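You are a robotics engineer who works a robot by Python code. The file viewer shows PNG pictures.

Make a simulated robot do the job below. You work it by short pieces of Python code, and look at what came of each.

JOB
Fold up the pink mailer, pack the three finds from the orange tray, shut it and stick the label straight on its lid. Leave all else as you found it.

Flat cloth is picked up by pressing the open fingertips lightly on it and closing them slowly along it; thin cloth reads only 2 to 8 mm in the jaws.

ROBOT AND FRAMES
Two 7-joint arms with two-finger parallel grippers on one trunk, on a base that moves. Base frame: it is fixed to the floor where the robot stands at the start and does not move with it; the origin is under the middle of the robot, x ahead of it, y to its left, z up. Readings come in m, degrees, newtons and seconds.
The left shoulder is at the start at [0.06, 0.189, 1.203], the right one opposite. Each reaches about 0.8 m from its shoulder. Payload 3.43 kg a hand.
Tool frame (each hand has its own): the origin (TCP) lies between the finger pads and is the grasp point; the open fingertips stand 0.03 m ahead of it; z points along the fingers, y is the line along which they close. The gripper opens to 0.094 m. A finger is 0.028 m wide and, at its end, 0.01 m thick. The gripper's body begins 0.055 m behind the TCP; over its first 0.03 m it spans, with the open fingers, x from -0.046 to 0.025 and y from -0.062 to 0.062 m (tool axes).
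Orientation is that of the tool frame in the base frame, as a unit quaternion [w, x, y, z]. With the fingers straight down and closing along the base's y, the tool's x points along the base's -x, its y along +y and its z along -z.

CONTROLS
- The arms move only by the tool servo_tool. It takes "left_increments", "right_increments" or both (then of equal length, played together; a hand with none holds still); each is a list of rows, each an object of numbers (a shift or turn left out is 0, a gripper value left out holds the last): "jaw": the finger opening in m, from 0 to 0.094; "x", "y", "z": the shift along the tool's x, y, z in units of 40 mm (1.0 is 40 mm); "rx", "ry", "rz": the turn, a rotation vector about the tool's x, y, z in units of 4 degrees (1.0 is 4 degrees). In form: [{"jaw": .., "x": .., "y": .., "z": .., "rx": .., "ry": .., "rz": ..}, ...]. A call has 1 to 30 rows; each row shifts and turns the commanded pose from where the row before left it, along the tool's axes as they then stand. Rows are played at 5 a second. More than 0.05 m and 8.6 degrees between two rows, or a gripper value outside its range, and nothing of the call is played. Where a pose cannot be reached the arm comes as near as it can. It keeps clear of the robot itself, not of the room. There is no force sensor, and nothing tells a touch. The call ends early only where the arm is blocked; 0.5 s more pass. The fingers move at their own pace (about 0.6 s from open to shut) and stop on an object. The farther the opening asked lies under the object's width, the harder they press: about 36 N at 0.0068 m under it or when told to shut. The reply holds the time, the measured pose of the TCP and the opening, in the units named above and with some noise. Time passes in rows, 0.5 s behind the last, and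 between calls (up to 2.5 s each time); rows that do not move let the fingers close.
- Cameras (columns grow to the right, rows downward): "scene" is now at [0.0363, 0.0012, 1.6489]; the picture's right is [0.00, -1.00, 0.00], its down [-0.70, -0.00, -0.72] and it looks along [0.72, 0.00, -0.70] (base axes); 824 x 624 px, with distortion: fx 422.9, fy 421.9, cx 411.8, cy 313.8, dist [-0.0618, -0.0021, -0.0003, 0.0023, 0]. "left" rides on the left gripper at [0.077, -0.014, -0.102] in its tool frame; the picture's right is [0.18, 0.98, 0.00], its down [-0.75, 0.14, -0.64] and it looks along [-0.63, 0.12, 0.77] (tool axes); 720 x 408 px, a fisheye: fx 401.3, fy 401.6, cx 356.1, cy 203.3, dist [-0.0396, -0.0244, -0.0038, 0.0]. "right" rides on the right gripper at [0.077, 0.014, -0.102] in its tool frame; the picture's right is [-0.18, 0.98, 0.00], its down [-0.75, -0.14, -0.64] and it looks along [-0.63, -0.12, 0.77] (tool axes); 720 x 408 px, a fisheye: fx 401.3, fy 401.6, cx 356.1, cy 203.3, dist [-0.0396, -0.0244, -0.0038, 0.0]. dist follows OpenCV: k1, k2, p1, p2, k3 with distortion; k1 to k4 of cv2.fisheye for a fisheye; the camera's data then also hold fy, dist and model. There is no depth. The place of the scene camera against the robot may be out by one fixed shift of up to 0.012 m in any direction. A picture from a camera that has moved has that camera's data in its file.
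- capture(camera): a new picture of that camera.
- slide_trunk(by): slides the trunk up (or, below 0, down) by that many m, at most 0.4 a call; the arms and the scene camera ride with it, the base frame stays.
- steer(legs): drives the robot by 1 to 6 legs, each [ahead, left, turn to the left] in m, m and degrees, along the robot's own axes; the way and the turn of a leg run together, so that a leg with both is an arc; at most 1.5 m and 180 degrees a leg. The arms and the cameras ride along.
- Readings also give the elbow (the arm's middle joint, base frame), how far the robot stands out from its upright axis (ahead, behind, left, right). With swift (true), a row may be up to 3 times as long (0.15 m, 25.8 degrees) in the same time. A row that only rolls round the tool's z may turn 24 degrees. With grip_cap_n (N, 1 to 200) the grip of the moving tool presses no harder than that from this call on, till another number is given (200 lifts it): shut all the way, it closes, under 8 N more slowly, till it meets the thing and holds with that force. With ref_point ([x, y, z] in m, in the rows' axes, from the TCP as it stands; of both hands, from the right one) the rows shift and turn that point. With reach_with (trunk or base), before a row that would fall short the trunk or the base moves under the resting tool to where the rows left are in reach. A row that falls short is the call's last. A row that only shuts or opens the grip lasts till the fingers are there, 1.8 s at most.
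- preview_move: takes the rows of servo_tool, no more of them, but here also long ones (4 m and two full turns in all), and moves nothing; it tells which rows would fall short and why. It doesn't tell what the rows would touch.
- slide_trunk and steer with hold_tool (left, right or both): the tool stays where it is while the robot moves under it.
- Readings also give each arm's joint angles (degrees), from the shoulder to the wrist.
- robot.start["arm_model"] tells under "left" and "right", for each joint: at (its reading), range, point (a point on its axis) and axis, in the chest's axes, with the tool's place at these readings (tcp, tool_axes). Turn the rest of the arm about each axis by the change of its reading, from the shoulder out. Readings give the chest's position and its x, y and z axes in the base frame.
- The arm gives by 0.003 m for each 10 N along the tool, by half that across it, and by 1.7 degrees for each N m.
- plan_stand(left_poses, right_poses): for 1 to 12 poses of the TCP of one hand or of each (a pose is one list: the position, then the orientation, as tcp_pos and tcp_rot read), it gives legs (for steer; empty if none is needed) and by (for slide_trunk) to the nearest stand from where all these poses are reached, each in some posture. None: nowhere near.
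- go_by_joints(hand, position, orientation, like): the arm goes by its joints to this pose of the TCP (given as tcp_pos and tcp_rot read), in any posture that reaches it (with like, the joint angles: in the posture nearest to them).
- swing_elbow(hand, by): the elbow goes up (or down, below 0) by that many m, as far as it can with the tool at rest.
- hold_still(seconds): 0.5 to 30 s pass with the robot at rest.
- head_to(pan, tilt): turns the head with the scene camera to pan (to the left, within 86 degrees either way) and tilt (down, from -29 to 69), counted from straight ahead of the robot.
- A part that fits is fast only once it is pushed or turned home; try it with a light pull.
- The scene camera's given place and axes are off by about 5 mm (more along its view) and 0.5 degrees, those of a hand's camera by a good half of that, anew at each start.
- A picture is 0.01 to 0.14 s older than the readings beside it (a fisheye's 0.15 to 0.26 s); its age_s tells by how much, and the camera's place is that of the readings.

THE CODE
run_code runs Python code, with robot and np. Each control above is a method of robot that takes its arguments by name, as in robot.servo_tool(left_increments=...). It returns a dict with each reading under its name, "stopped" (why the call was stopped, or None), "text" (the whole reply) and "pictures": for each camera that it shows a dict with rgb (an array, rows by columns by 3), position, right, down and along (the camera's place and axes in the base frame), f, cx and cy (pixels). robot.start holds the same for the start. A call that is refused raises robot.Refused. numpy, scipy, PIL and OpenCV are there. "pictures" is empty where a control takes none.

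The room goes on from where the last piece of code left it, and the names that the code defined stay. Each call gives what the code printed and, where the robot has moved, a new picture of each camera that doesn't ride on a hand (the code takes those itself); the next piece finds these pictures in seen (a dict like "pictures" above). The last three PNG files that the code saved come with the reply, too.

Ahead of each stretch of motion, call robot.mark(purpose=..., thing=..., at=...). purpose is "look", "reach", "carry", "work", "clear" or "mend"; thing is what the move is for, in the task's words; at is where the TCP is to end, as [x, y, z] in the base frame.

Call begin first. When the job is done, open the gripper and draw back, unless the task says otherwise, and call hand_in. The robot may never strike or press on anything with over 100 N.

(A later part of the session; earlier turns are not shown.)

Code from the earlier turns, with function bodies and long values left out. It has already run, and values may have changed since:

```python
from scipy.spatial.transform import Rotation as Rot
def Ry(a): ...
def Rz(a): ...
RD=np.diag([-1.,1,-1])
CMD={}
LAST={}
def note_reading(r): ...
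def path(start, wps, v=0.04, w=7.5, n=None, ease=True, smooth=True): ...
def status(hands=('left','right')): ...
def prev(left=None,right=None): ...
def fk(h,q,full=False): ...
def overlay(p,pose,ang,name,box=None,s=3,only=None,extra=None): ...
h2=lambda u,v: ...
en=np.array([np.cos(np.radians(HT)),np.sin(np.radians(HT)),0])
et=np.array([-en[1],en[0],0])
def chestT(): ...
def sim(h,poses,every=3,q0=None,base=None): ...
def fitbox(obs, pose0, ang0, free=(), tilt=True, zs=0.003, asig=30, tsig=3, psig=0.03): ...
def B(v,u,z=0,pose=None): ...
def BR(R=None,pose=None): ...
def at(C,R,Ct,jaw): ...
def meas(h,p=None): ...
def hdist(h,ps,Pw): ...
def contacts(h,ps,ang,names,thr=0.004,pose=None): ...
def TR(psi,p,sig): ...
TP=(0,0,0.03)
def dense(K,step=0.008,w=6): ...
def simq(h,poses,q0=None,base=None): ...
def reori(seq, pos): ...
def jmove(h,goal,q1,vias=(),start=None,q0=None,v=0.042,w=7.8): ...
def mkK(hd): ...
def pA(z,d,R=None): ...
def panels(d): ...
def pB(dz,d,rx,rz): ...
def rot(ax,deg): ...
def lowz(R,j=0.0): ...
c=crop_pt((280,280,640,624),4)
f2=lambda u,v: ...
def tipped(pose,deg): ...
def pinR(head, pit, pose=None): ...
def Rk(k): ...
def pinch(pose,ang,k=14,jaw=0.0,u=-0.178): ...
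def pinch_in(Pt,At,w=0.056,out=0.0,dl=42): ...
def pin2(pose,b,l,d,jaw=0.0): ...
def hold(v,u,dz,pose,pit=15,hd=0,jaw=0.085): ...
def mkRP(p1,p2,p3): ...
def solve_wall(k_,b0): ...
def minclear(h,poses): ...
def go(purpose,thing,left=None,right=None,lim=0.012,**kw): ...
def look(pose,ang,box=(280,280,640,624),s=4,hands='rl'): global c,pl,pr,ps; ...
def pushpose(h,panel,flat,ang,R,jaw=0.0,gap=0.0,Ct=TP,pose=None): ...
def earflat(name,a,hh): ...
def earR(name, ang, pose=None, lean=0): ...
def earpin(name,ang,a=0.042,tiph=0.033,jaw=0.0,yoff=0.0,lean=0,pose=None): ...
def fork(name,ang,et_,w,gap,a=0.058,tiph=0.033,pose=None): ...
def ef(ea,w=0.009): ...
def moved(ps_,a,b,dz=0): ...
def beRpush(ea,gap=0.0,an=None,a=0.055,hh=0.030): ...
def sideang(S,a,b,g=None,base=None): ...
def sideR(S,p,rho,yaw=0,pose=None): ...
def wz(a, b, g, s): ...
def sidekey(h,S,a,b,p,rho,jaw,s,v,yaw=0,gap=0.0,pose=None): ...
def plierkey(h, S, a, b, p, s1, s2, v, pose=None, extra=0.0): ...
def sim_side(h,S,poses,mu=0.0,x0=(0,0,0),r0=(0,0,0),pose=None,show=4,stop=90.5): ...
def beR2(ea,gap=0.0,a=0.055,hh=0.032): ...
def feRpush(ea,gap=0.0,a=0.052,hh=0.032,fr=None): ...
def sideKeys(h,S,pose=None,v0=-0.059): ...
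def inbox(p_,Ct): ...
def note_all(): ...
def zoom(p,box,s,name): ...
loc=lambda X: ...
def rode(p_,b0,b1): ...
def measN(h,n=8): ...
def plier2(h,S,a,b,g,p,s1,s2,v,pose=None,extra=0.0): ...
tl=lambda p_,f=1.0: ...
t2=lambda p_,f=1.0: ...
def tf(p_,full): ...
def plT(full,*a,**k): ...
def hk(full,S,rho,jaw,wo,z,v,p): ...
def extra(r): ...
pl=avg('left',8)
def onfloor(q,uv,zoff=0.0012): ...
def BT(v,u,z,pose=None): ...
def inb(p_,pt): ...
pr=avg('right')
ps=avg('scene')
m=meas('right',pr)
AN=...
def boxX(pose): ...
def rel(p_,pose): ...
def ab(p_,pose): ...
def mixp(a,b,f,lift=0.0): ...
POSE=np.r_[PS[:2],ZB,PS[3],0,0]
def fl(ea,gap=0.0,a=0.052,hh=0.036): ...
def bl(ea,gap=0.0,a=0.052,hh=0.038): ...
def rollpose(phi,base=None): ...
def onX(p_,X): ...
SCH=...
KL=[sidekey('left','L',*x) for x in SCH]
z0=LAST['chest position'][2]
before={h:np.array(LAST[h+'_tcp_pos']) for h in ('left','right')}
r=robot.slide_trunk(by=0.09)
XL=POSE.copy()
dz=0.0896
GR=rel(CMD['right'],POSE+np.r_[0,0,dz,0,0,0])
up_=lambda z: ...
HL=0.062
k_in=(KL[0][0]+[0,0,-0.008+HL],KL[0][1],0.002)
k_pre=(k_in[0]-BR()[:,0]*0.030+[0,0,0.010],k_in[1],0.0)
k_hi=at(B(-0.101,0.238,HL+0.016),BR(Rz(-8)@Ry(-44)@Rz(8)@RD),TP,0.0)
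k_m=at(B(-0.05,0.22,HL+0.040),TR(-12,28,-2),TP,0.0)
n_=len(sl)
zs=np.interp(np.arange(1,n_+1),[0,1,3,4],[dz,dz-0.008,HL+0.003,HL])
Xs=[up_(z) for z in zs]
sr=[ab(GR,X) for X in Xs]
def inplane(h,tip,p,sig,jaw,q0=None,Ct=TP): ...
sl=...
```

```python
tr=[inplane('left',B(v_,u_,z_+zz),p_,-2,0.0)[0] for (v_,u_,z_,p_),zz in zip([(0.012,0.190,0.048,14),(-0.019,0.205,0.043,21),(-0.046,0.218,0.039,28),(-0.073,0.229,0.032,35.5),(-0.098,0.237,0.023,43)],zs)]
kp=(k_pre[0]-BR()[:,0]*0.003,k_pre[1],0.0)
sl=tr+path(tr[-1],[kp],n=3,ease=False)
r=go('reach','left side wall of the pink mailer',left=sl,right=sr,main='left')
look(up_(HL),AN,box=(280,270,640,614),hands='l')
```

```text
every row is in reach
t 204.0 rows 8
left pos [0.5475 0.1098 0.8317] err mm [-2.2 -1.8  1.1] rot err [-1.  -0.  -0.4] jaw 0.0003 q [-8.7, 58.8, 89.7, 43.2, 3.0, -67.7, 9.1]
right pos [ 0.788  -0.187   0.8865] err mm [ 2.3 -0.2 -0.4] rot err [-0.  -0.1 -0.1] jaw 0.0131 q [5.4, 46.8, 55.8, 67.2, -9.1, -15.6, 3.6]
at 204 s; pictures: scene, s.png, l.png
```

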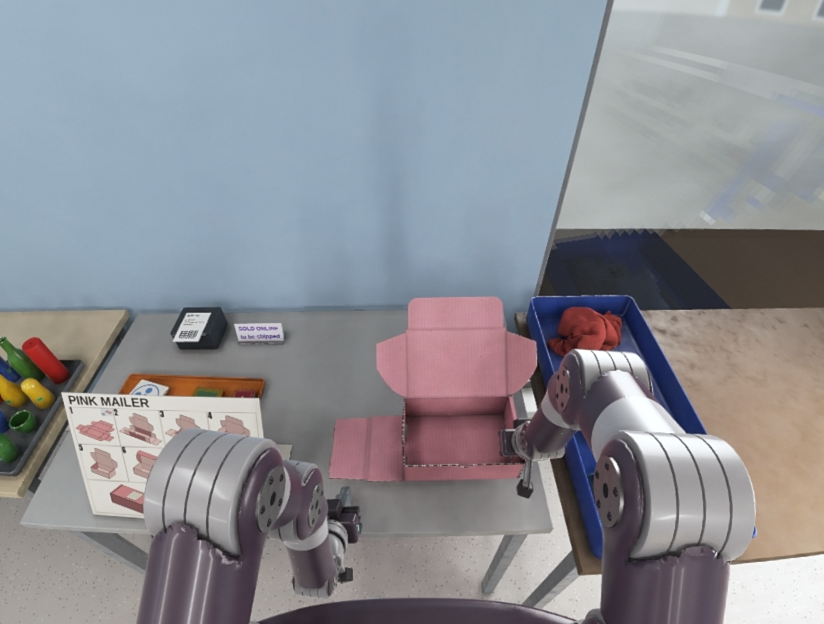

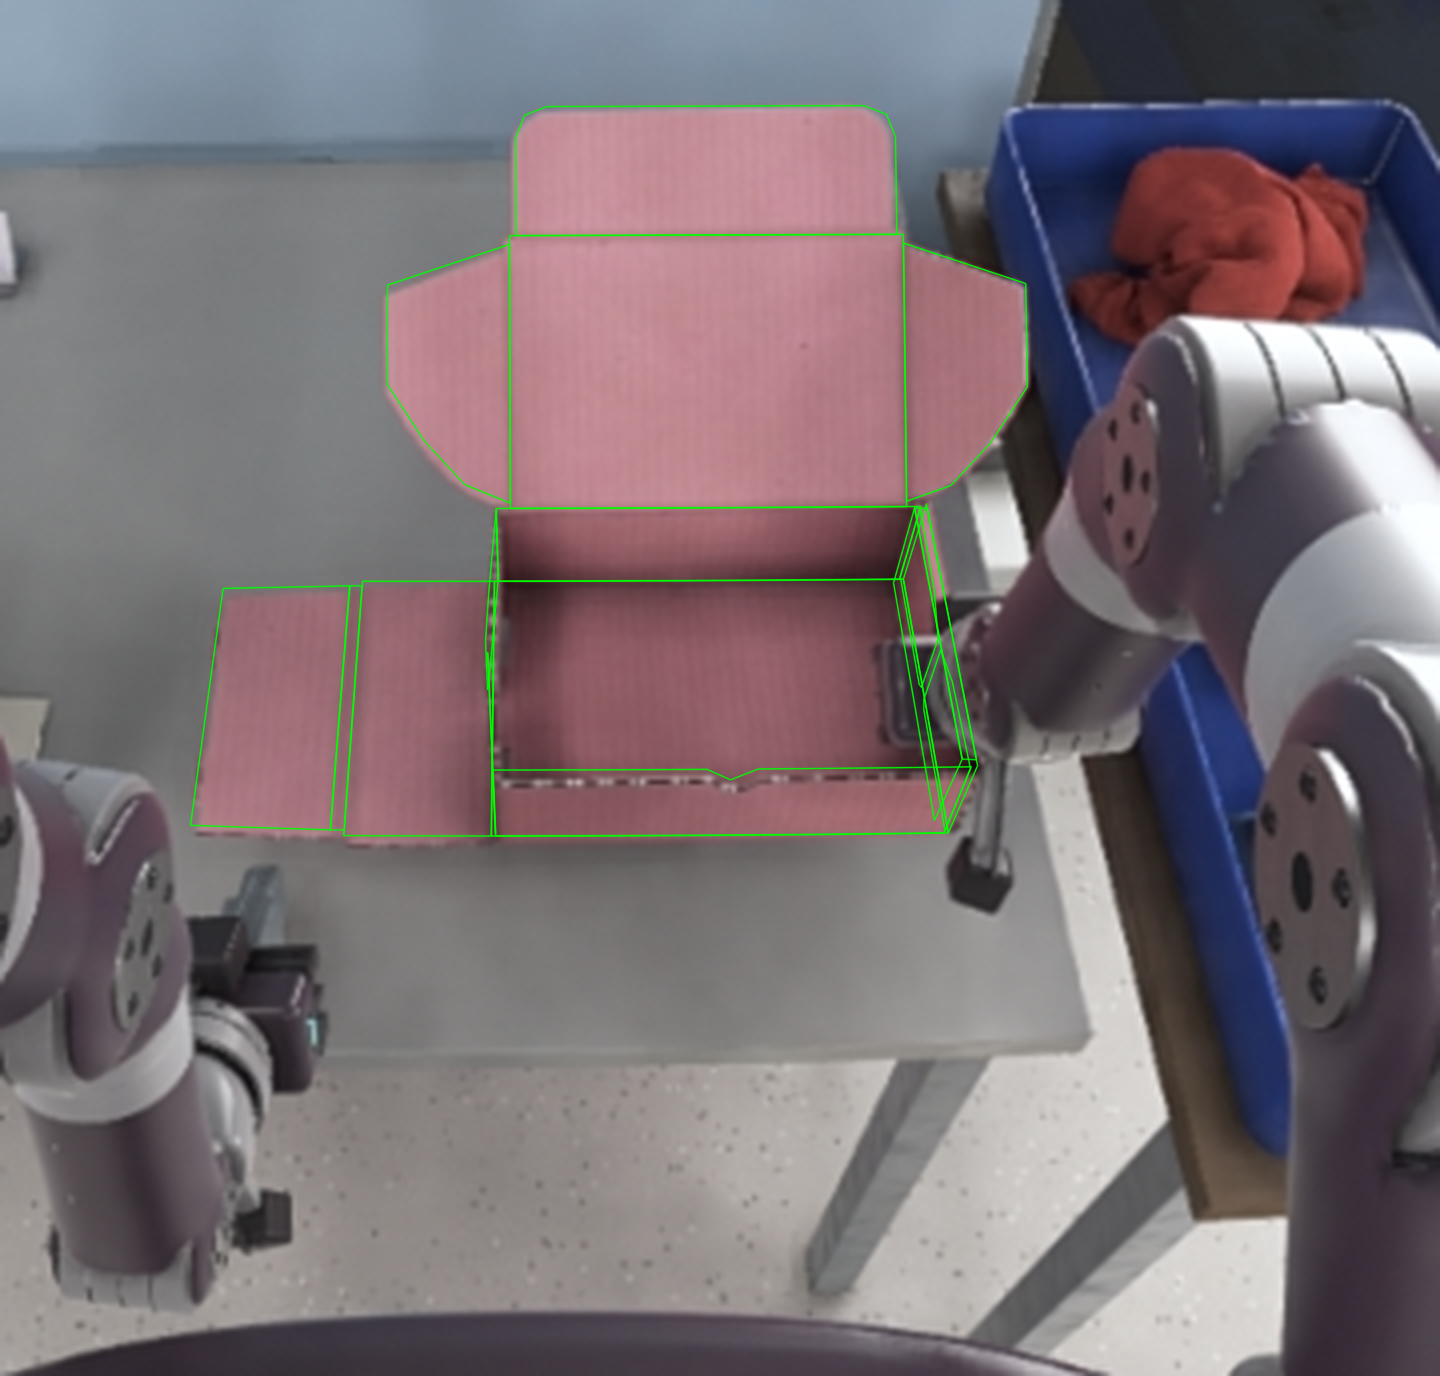

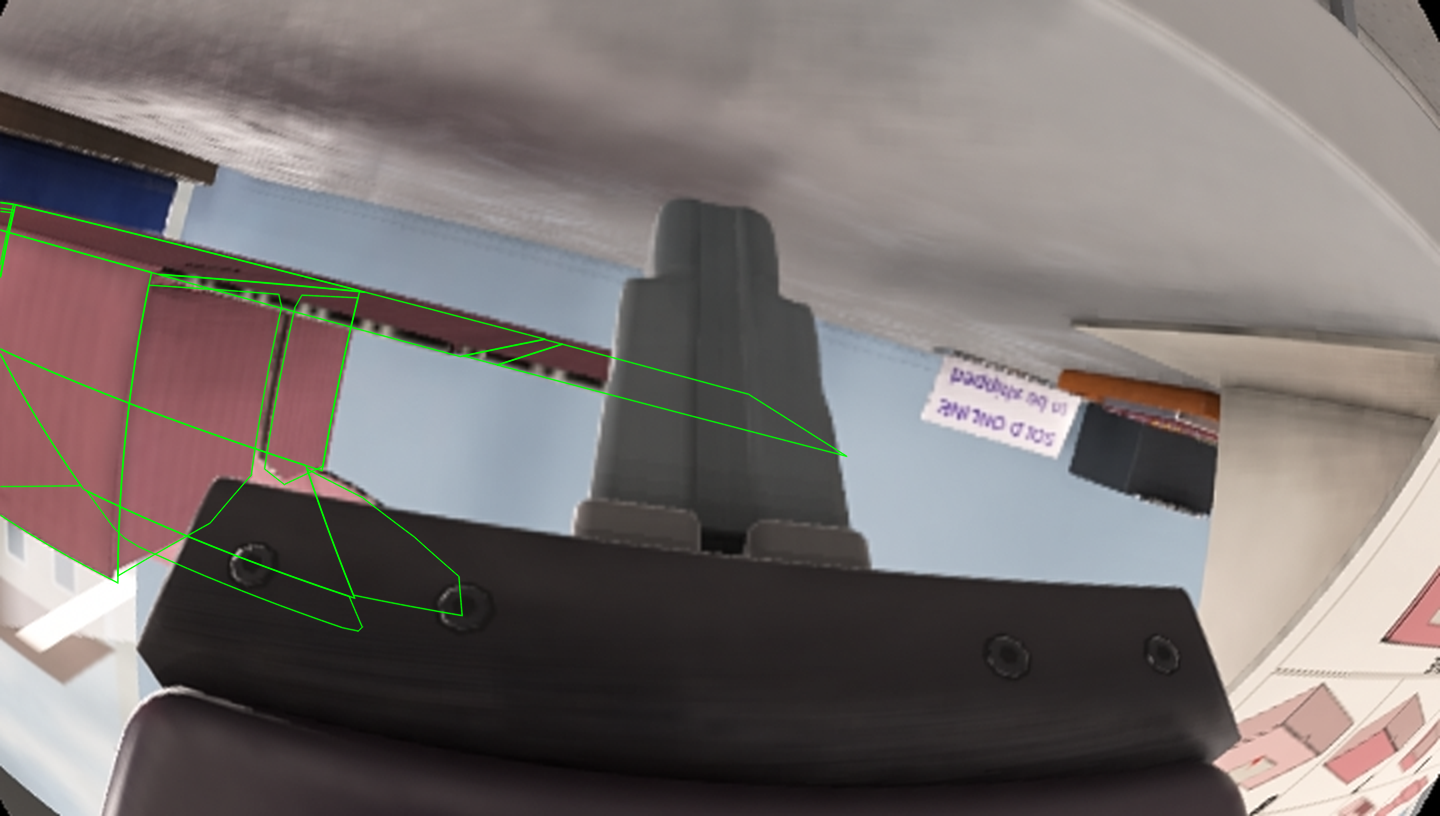

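```python
SA=np.array(SCH,float)
def skey(a):
    x=[np.interp(a,SA[:,0],SA[:,j]) for j in range(8)]; x[4]=max(x[4],0.004); return sidekey('left','L',*x),x
al=[0,10,20,30,40,50,58,65,71]; hz=[0.062,0.052,0.035,0.016,0.004,0,0,0,0]
k_a=((kp[0]+k_in[0])/2-[0,0,0.002],k_in[1],0.0)
sl=[k_a,(k_in[0],k_in[1],0.004)]; sr=[ab(GR,up_(HL))]*2
for a,z in zip(al[1:],hz[1:]):
    k_,x=skey(a); sl.append((k_[0]+[0,0,z],k_[1],k_[2])); sr.append(ab(GR,up_(z)))
print([round(np.degrees(Rot.from_matrix(a[1].T@b[1]).magnitude()),1) for a,b in zip(sl[:-1],sl[1:])])
# split rows that turn too far
SL=[];SR=[];pl_=tuple(CMD['left']);pr_=tuple(CMD['right'])
for a,b in zip(sl,sr):
    m_=int(np.ceil(np.degrees(Rot.from_matrix(pl_[1].T@a[1]).magnitude())/8.3)) or 1
    SL+=path(pl_,[a],n=m_,ease=False); SR+=path(pr_,[b],n=m_,ease=False); pl_,pr_=a,b
print(len(SL),len(SR))
r=go('work','left side wall of the pink mailer',left=SL,right=SR,main='left')
look(POSE,sideang('L',71,13),box=(290,280,650,624),hands='l')
```

```text
[np.float64(0.0), np.float64(1.5), np.float64(3.0), np.float64(4.6), np.float64(5.9), np.float64(6.9), np.float64(6.3), np.float64(6.9), np.float64(5.3)]
10 10
every row is in reach
t 206.4 rows 10
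left pos [0.6185 0.0857 0.8978] err mm [-3.8  0.8  3.2] rot err [-0.8  0.  -0.4] jaw 0.0533 q [6.9, 51.8, 71.7, 57.1, -52.8, -58.9, 51.0]
right pos [ 0.79   -0.1857  0.8236] err mm [ 4.3  1.1 -1.3] rot err [ 0.3  0.1 -0.5] jaw 0.0131 q [5.5, 61.9, 52.5, 56.6, -9.2, -16.7, 4.1]
at 206 s; pictures: scene, s.png, l.png
```

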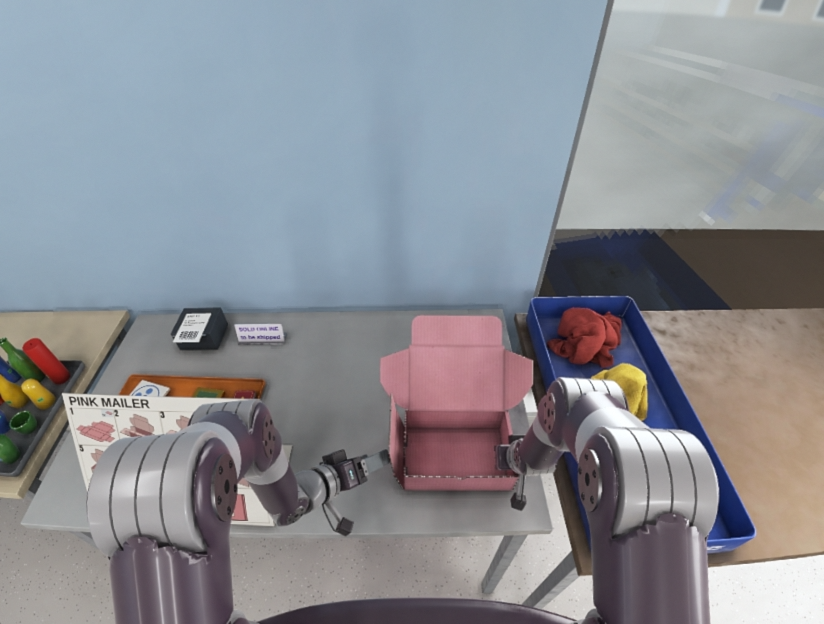

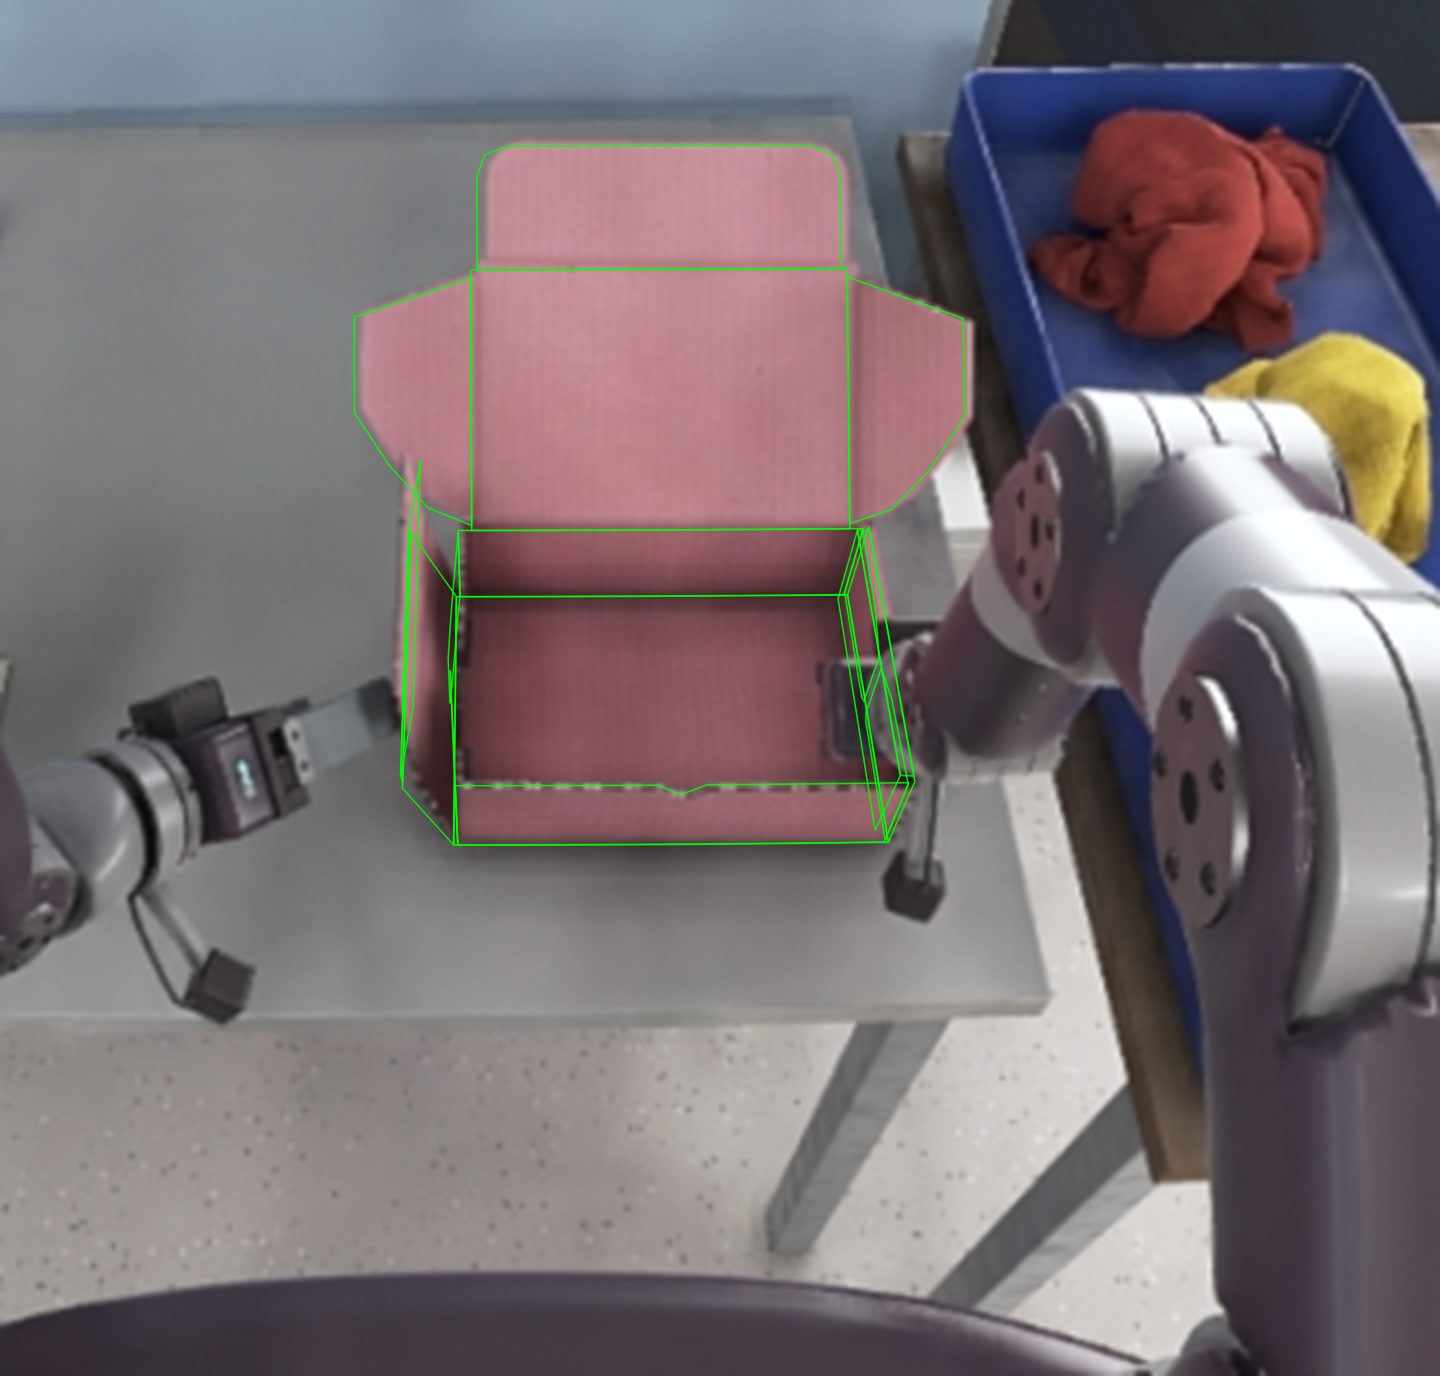

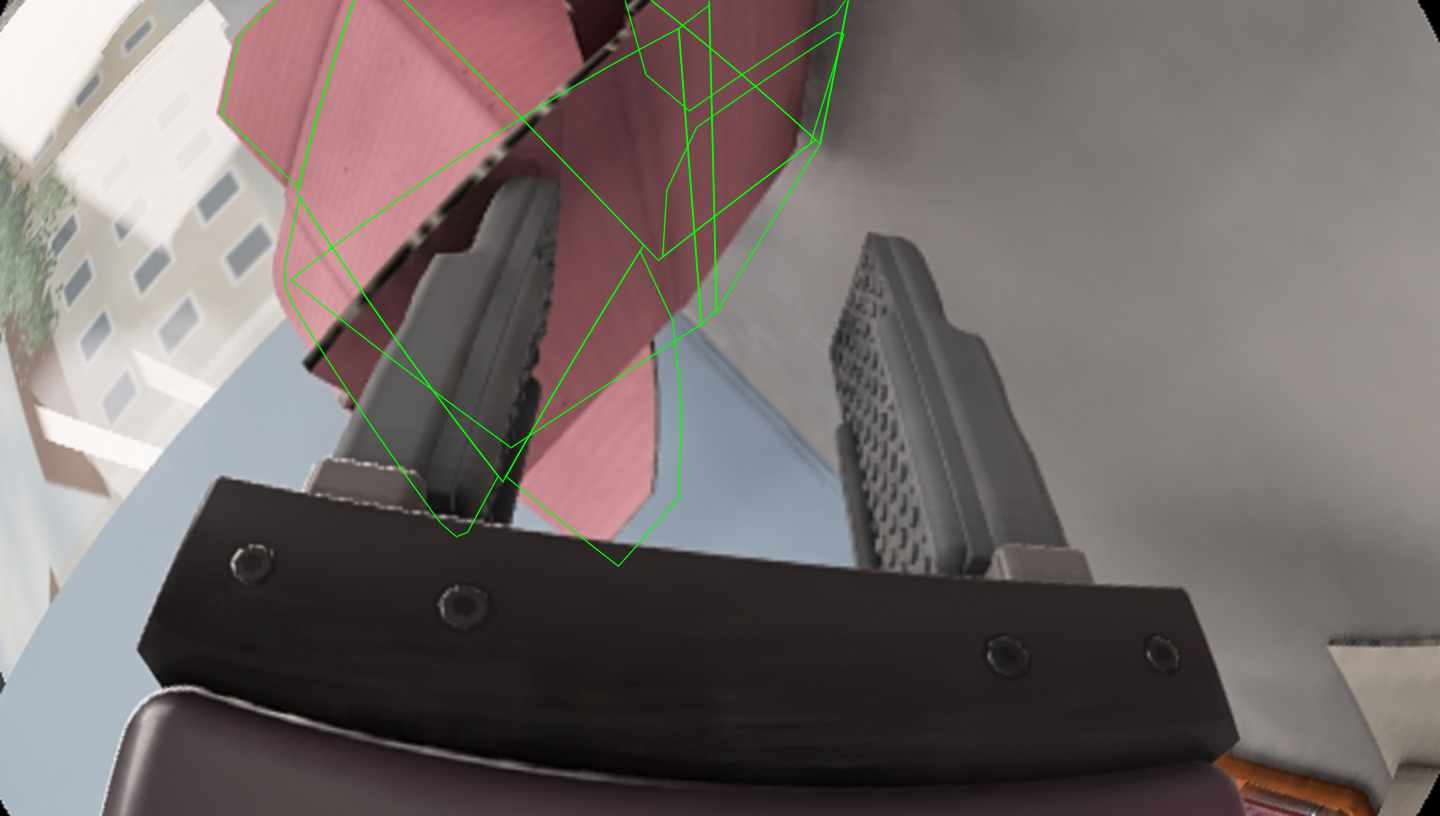

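```python
obs=[(ps,'front',1,c(462,787)),(ps,'front',3,c(686,797)),(ps,'front',0,c(461,843)),(ps,'lid',2,c(855,265)),(ps,'lid',1,c(478,265)),(ps,'dustR',4,c(972,320)),(ps,'dustL',4,c(362,313)),(ps,'back',2,c(866,528)),(ps,'back',1,c(466,527)),(ps,'inL',2,c(408,455)),(ps,'front',6,c(892,842)),
(pl,'inL',1,h2(305,365)),(pl,'inL',('l',0,1),h2(560,95)),(pl,'outL',3,h2(797,147)),(pl,'outL',('l',2,3),h2(720,255)),(pl,'dustR',4,h2(219,113)),(pl,'lid',2,h2(286,187)),(pl,'dustL',3,h2(653,490)),(pl,'outL',('l',0,3),h2(813,20)),(pl,'back',('l',1,2),h2(440,60))]
PS,AF=fitbox(obs,POSE,sideang('L',73,6),free=('outL','topL','inL','lid','dustR','dustL','front','back'),tilt=True,zs=0.003,tsig=2,asig=4); print(PS-POSE)
overlay(ps,PS,AF,'s.png',(290,280,650,624),4); overlay(pl,PS,AF,'l.png',None,2)
m=meas('left',pl); print(contacts('left',m,AF,['inL'],0.01,pose=PS), np.round((m[0]-CMD['left'][0])*1000,1))
```

```text
[[-0.2, -0.1], [0.6, -0.0], [0.8, -1.0], [0.9, 0.3], [0.9, -0.0], [1.3, -1.5], [0.6, -0.4], [2.5, 0.3], [0.2, 0.1], [-3.1, -0.5], [0.2, -0.3], [-0.3, -0.1], [-0.0, 0.0], [-1.1, -0.9], [-0.2, 0.0], [-1.4, -1.2], [1.4, 1.1], [1.1, 3.4], [2.4, 0.0], [-0.8, 0.0]]
nt [ 0.6612 -0.3796  0.7866] skew -1.4 tilt [-0.9 -0.2] {'outL': (72.7, 0.7), 'topL': (4.4, 2.9), 'inL': (4.9, 2.7), 'lid': (-53.4, 1.2), 'dustR': (28.8, 1.8), 'dustL': (1.8, 1.5), 'front': (87.9, 1.1), 'back': (92.2, 0.9)}
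[ 0.0015 -0.0047  0.0066 -0.7277 -0.8741 -0.1747]
Traceback (most recent call last):
  File "code193", line 5, in <module>
    m=meas('left',pl); print(contacts('left',m,AF,['inL'],0.01,pose=PS), np.round((m[0]-CMD['left'][0])*1000,1))
                             ~~~~~~~~^^^^^^^^^^^^^^^^^^^^^^^^^^^^^^^^^^
  File "code42", line 32, in contacts
    d=hdist(h,ps,bpt(T,n,ppts(n))).min(1)
      ~~~~~^^^^^^^^^^^^^^^^^^^^^^^
  File "code42", line 27, in hdist
    Q=(Pw-ps[0])@ps[1]; return np.array([dbox(Q,lo,hi) for lo,hi in hboxes(h,ps[2])])
                                                                             ~~^^^
IndexError: tuple index out of range
at 206 s; pictures: s.png, l.png
```

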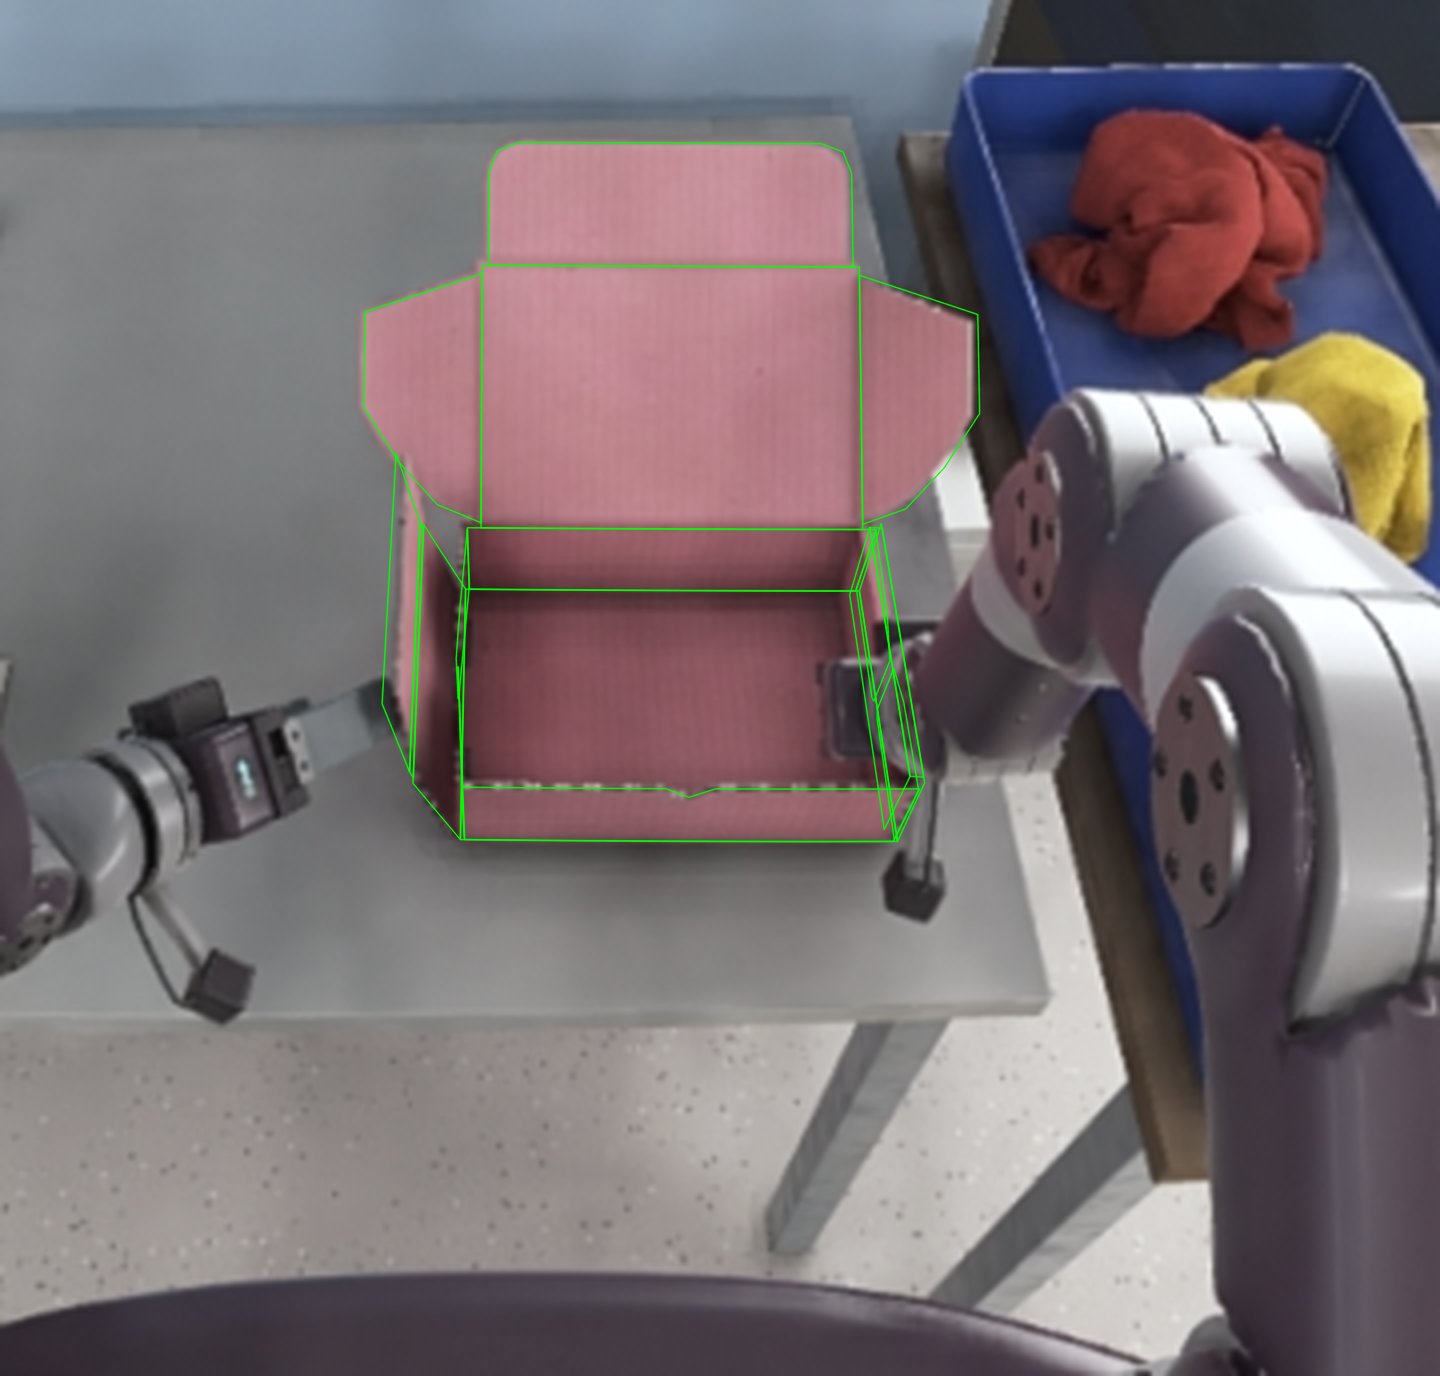

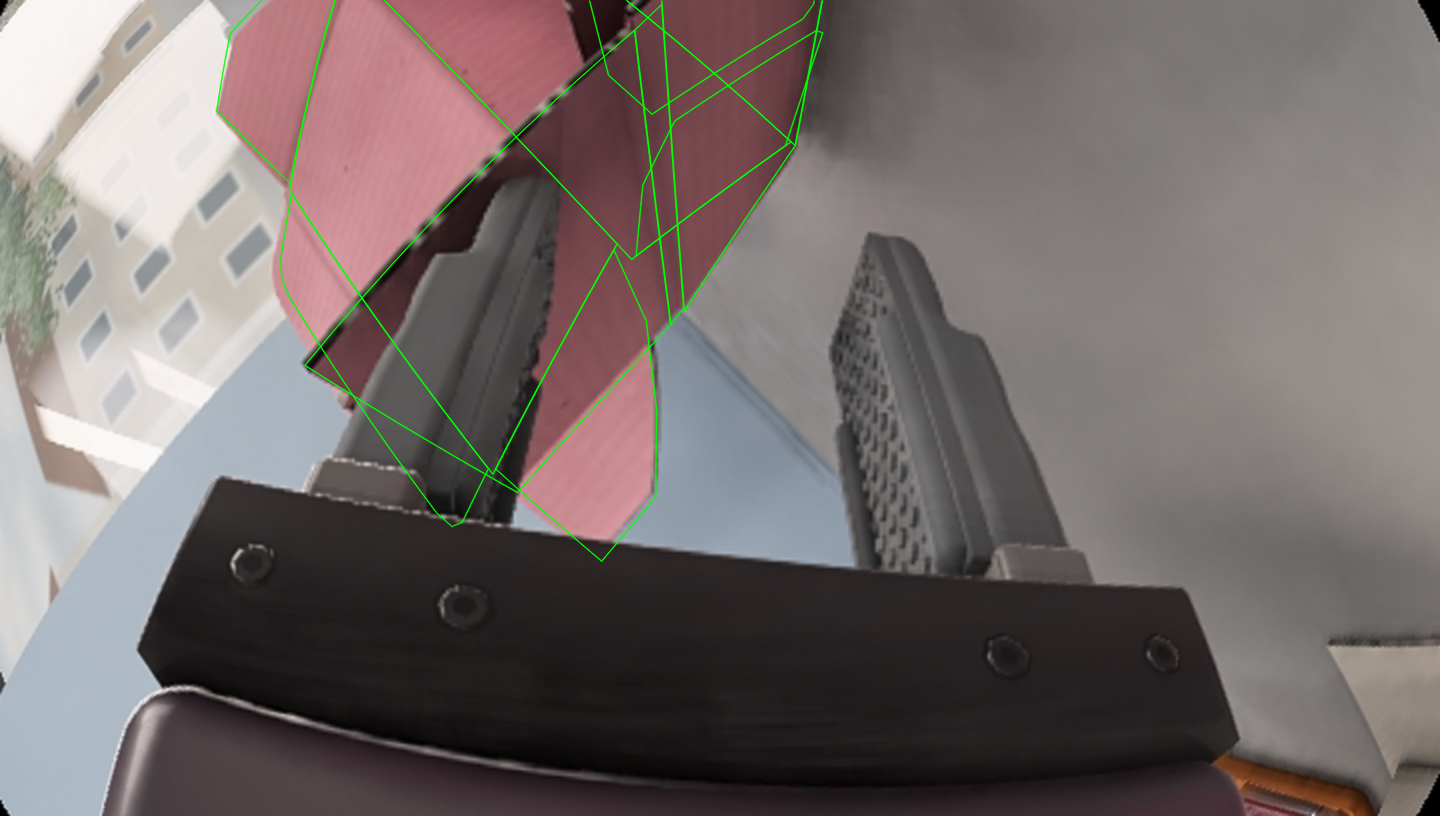

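```python
POSE_R=POSE.copy()
POSE=POSE.copy(); POSE[:3]+=0.001*en-0.0055*et; POSE[3]-=0.5
AN.update(feL=90,beL=90,front=88.5,back=90.5,lid=-51)
K=[sidekey('left','L',78,10,35,45,.064,.038,-.043,8),sidekey('left','L',87,13,34,46,.078,.043,-.035,4),sidekey('left','L',90,22,33,47,.086,.046,-.028,1)]
K+=[plier2('left','L',90,16,44,33,0.046,0.022,-0.026,extra=0.003),plier2('left','L',90,18,60,33,0.044,0.030,-0.024,extra=0.002),plier2('left','L',90,18,74,33,0.042,0.034,-0.022,extra=0.001)]
for k_ in K: print(inbox(k_,(0.014,-k_[2]/2,0.03)),inbox(k_,(0.014,k_[2]/2,0.03)),round(k_[2],4),np.round(BR().T@k_[1][:,2],2))
sl=path(CMD['left'],K,v=0.016,w=6); print(len(sl))
r0=CMD['right']; sr=[(r0[0]-[0,0,0.002],r0[1],r0[2])]
r=go('work','left inner wall of the pink mailer',left=sl,right=sr,main='left')
look(POSE,sideang('L',90,18,74),box=(290,280,650,624),hands='l')
```

```text
[-0.0538  0.1412  0.1146] [-0.0449  0.186   0.0698] 0.064 [ 0.57 -0.64 -0.52]
[-0.0463  0.1155  0.1212] [-0.0409  0.1695  0.0652] 0.078 [ 0.56 -0.62 -0.55]
[-0.0397  0.0921  0.1174] [-0.0382  0.1507  0.0545] 0.086 [ 0.54 -0.62 -0.57]
[-0.026   0.0812  0.1121] [-0.026   0.1256  0.0565] 0.0711 [ 0.54 -0.66 -0.52]
[-0.024   0.0776  0.0979] [-0.024   0.1253  0.049 ] 0.0683 [ 0.54 -0.6  -0.59]
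[-0.022   0.0787  0.0869] [-0.022   0.125   0.0454] 0.0622 [ 0.54 -0.56 -0.62]
8
every row is in reach
t 208.4 rows 8
left pos [0.682  0.0304 0.8755] err mm [-5.4  0.2  5. ] rot err [-0.1  0.1 -0.2] jaw 0.0627 q [-9.3, 57.9, 62.5, 52.9, -41.4, -46.1, 64.6]
right pos [ 0.7901 -0.1865  0.8232] err mm [4.4 0.3 0.3] rot err [-0.2 -0.4 -0.7] jaw 0.0132 q [5.3, 62.3, 52.6, 55.7, -6.5, -16.5, 1.8]
at 208 s; pictures: scene, s.png, l.png
```

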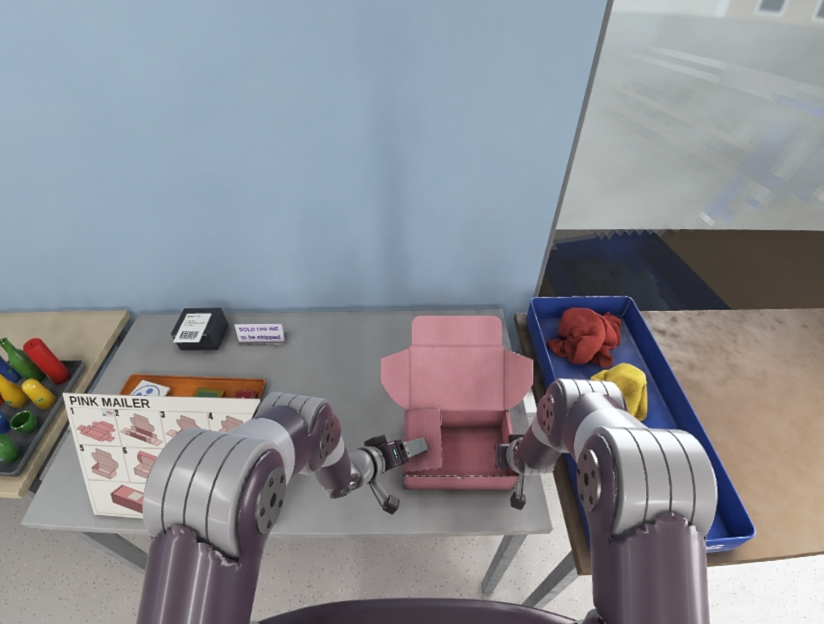

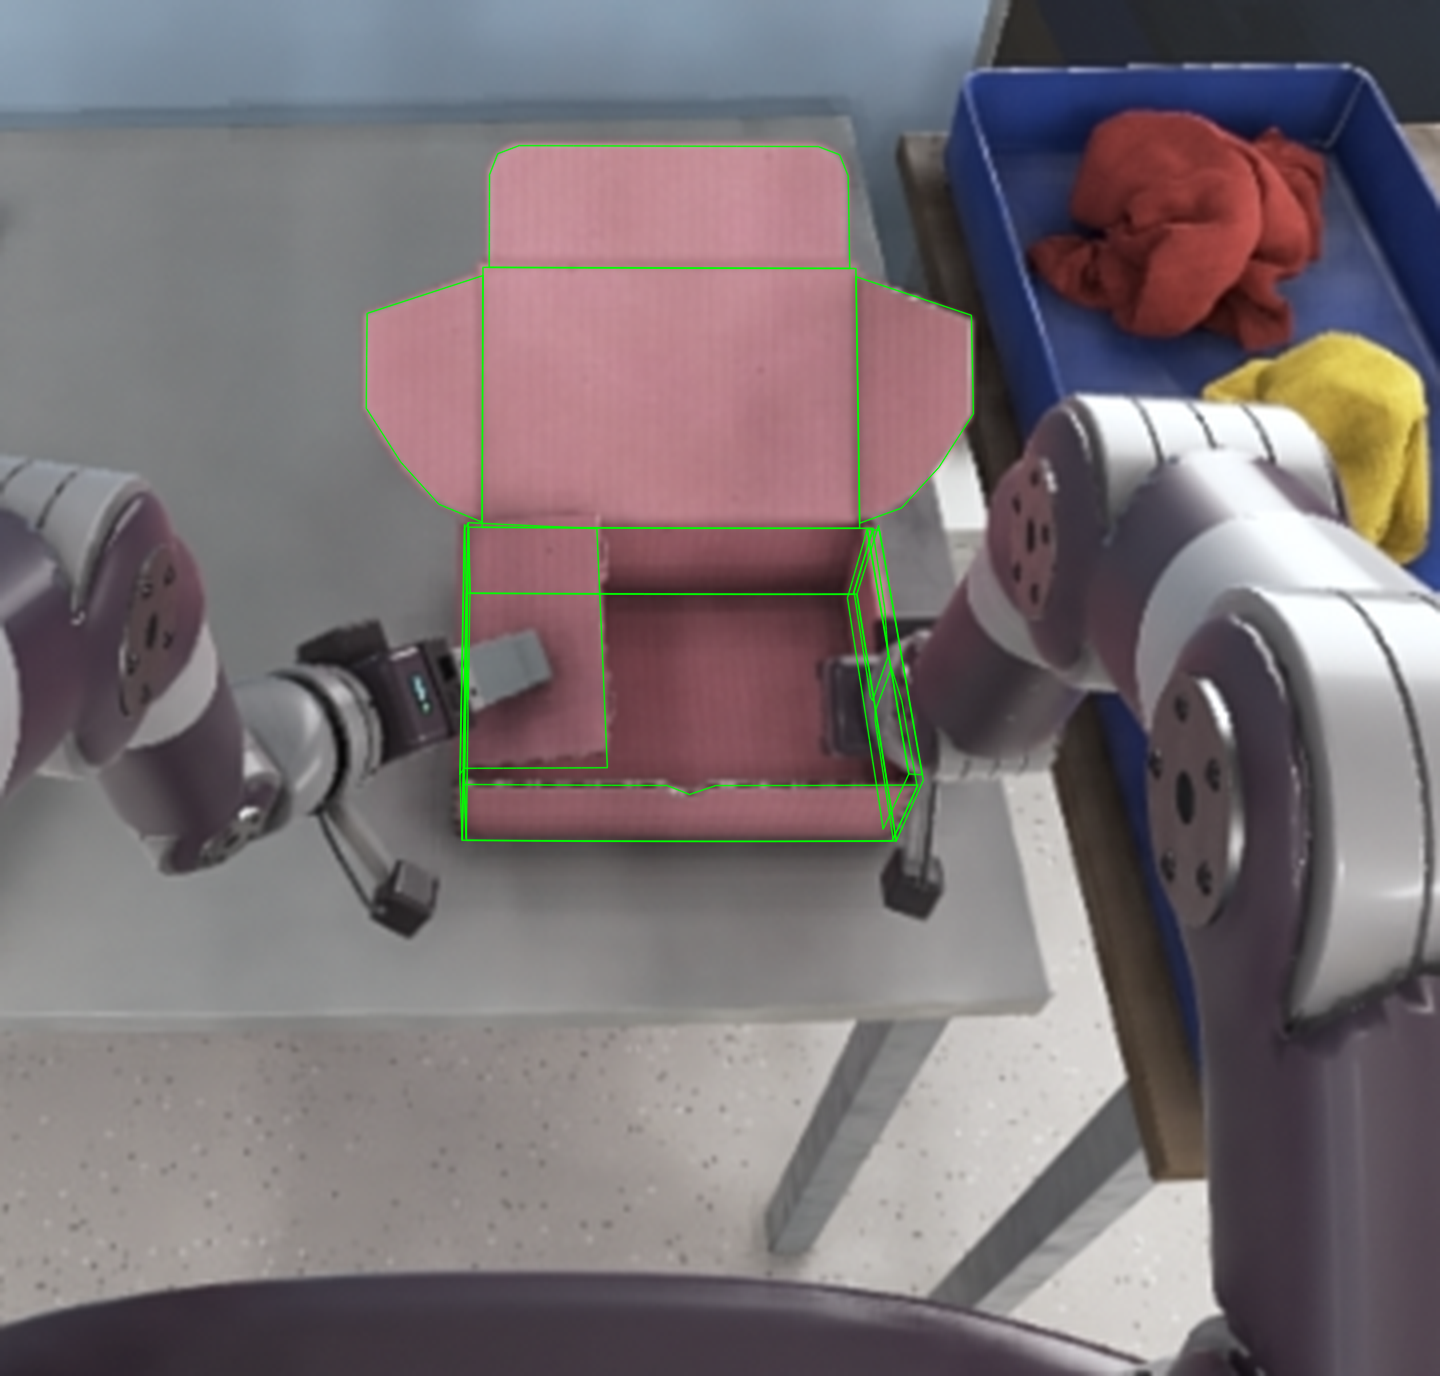

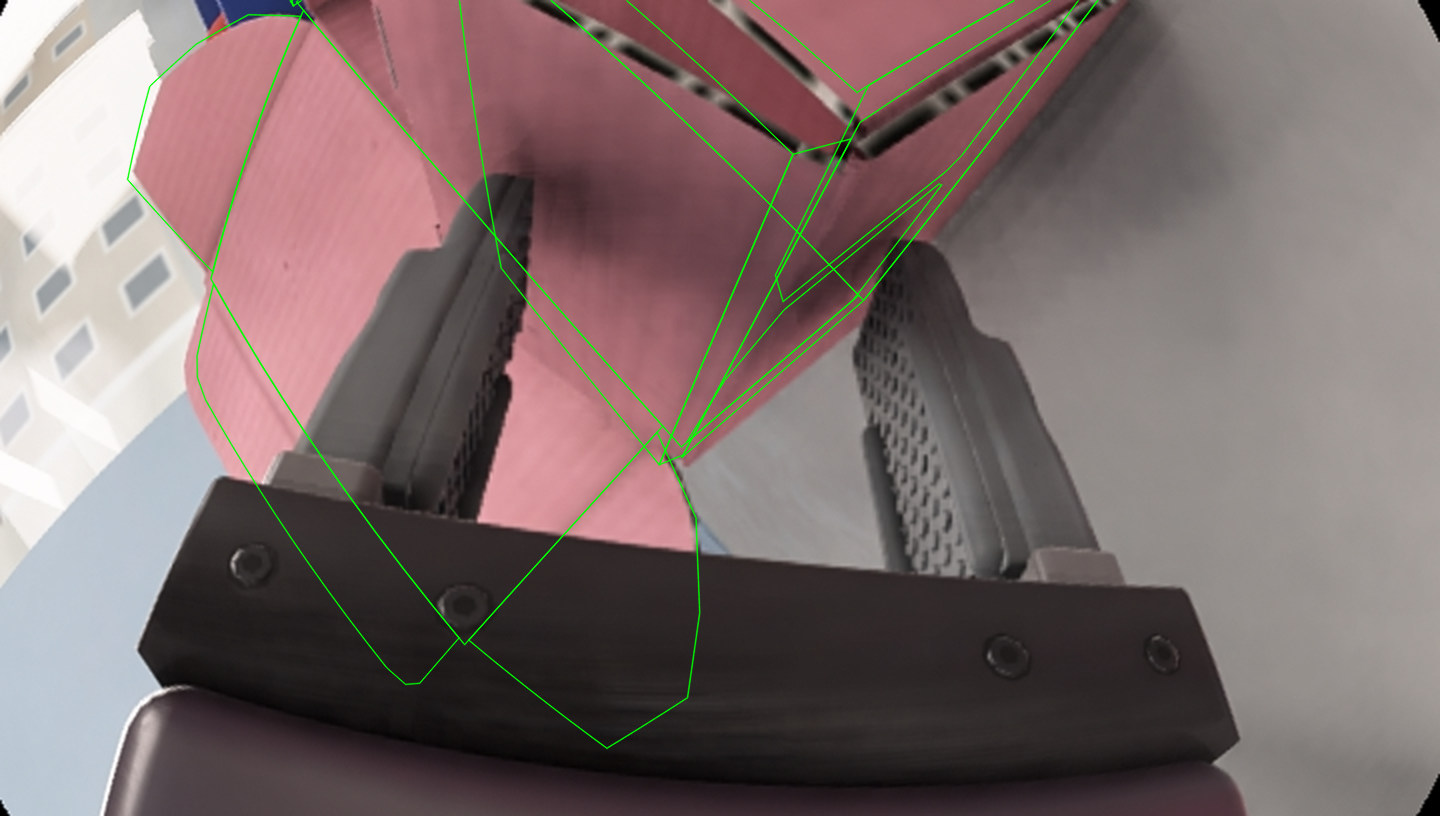

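```python
OFFL=0.003*en-0.0012*et+np.array([0,0,-0.0035])
of=lambda k_:(k_[0]+OFFL,k_[1],k_[2])
K=[of(plier2('left','L',90,28,80,33,0.042,0.038,-0.021,extra=0.001)),of(plier2('left','L',90,33,96,33,0.044,0.042,-0.020,extra=0.001)),of(plier2('left','L',90,38,111,33,0.046,0.045,-0.019,extra=0.001))]
for k_ in K: print(inbox(k_,(0.014,-k_[2]/2,0.03)),inbox(k_,(0.014,k_[2]/2,0.03)),round(k_[2],4),np.round(BR().T@k_[1][:,2],2))
sl=path(CMD['left'],K,n=7,ease=False); print([round(p_[2],4) for p_ in sl])
r=go('work','left inner wall of the pink mailer',left=sl)
look(POSE,sideang('L',90,38,111),box=(290,280,650,624),hands='l'); zoom(pr,(400,0,720,300),4,'r.png')
```

```text
[-0.018   0.0781  0.0713] [-0.018   0.1239  0.0379] 0.0567 [ 0.54 -0.49 -0.68]
[-0.017   0.0828  0.056 ] [-0.017   0.1239  0.034 ] 0.0466 [ 0.54 -0.4  -0.74]
[-0.016   0.0925  0.0435] [-0.016  0.124  0.031] 0.0338 [ 0.54 -0.31 -0.78]
[np.float64(0.0595), np.float64(0.0568), np.float64(0.0531), np.float64(0.0494), np.float64(0.0452), np.float64(0.0395), np.float64(0.0338)]
every row is in reach
t 210.4 rows 7
left pos [0.6895 0.0293 0.855 ] err mm [-4.8 -0.1  7.3] rot err [-0.1 -0.  -0.3] jaw 0.0332 q [-18.3, 56.1, 64.2, 48.3, -17.0, -27.8, 41.5]
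at 210 s; pictures: scene, s.png, l.png, r.png
```

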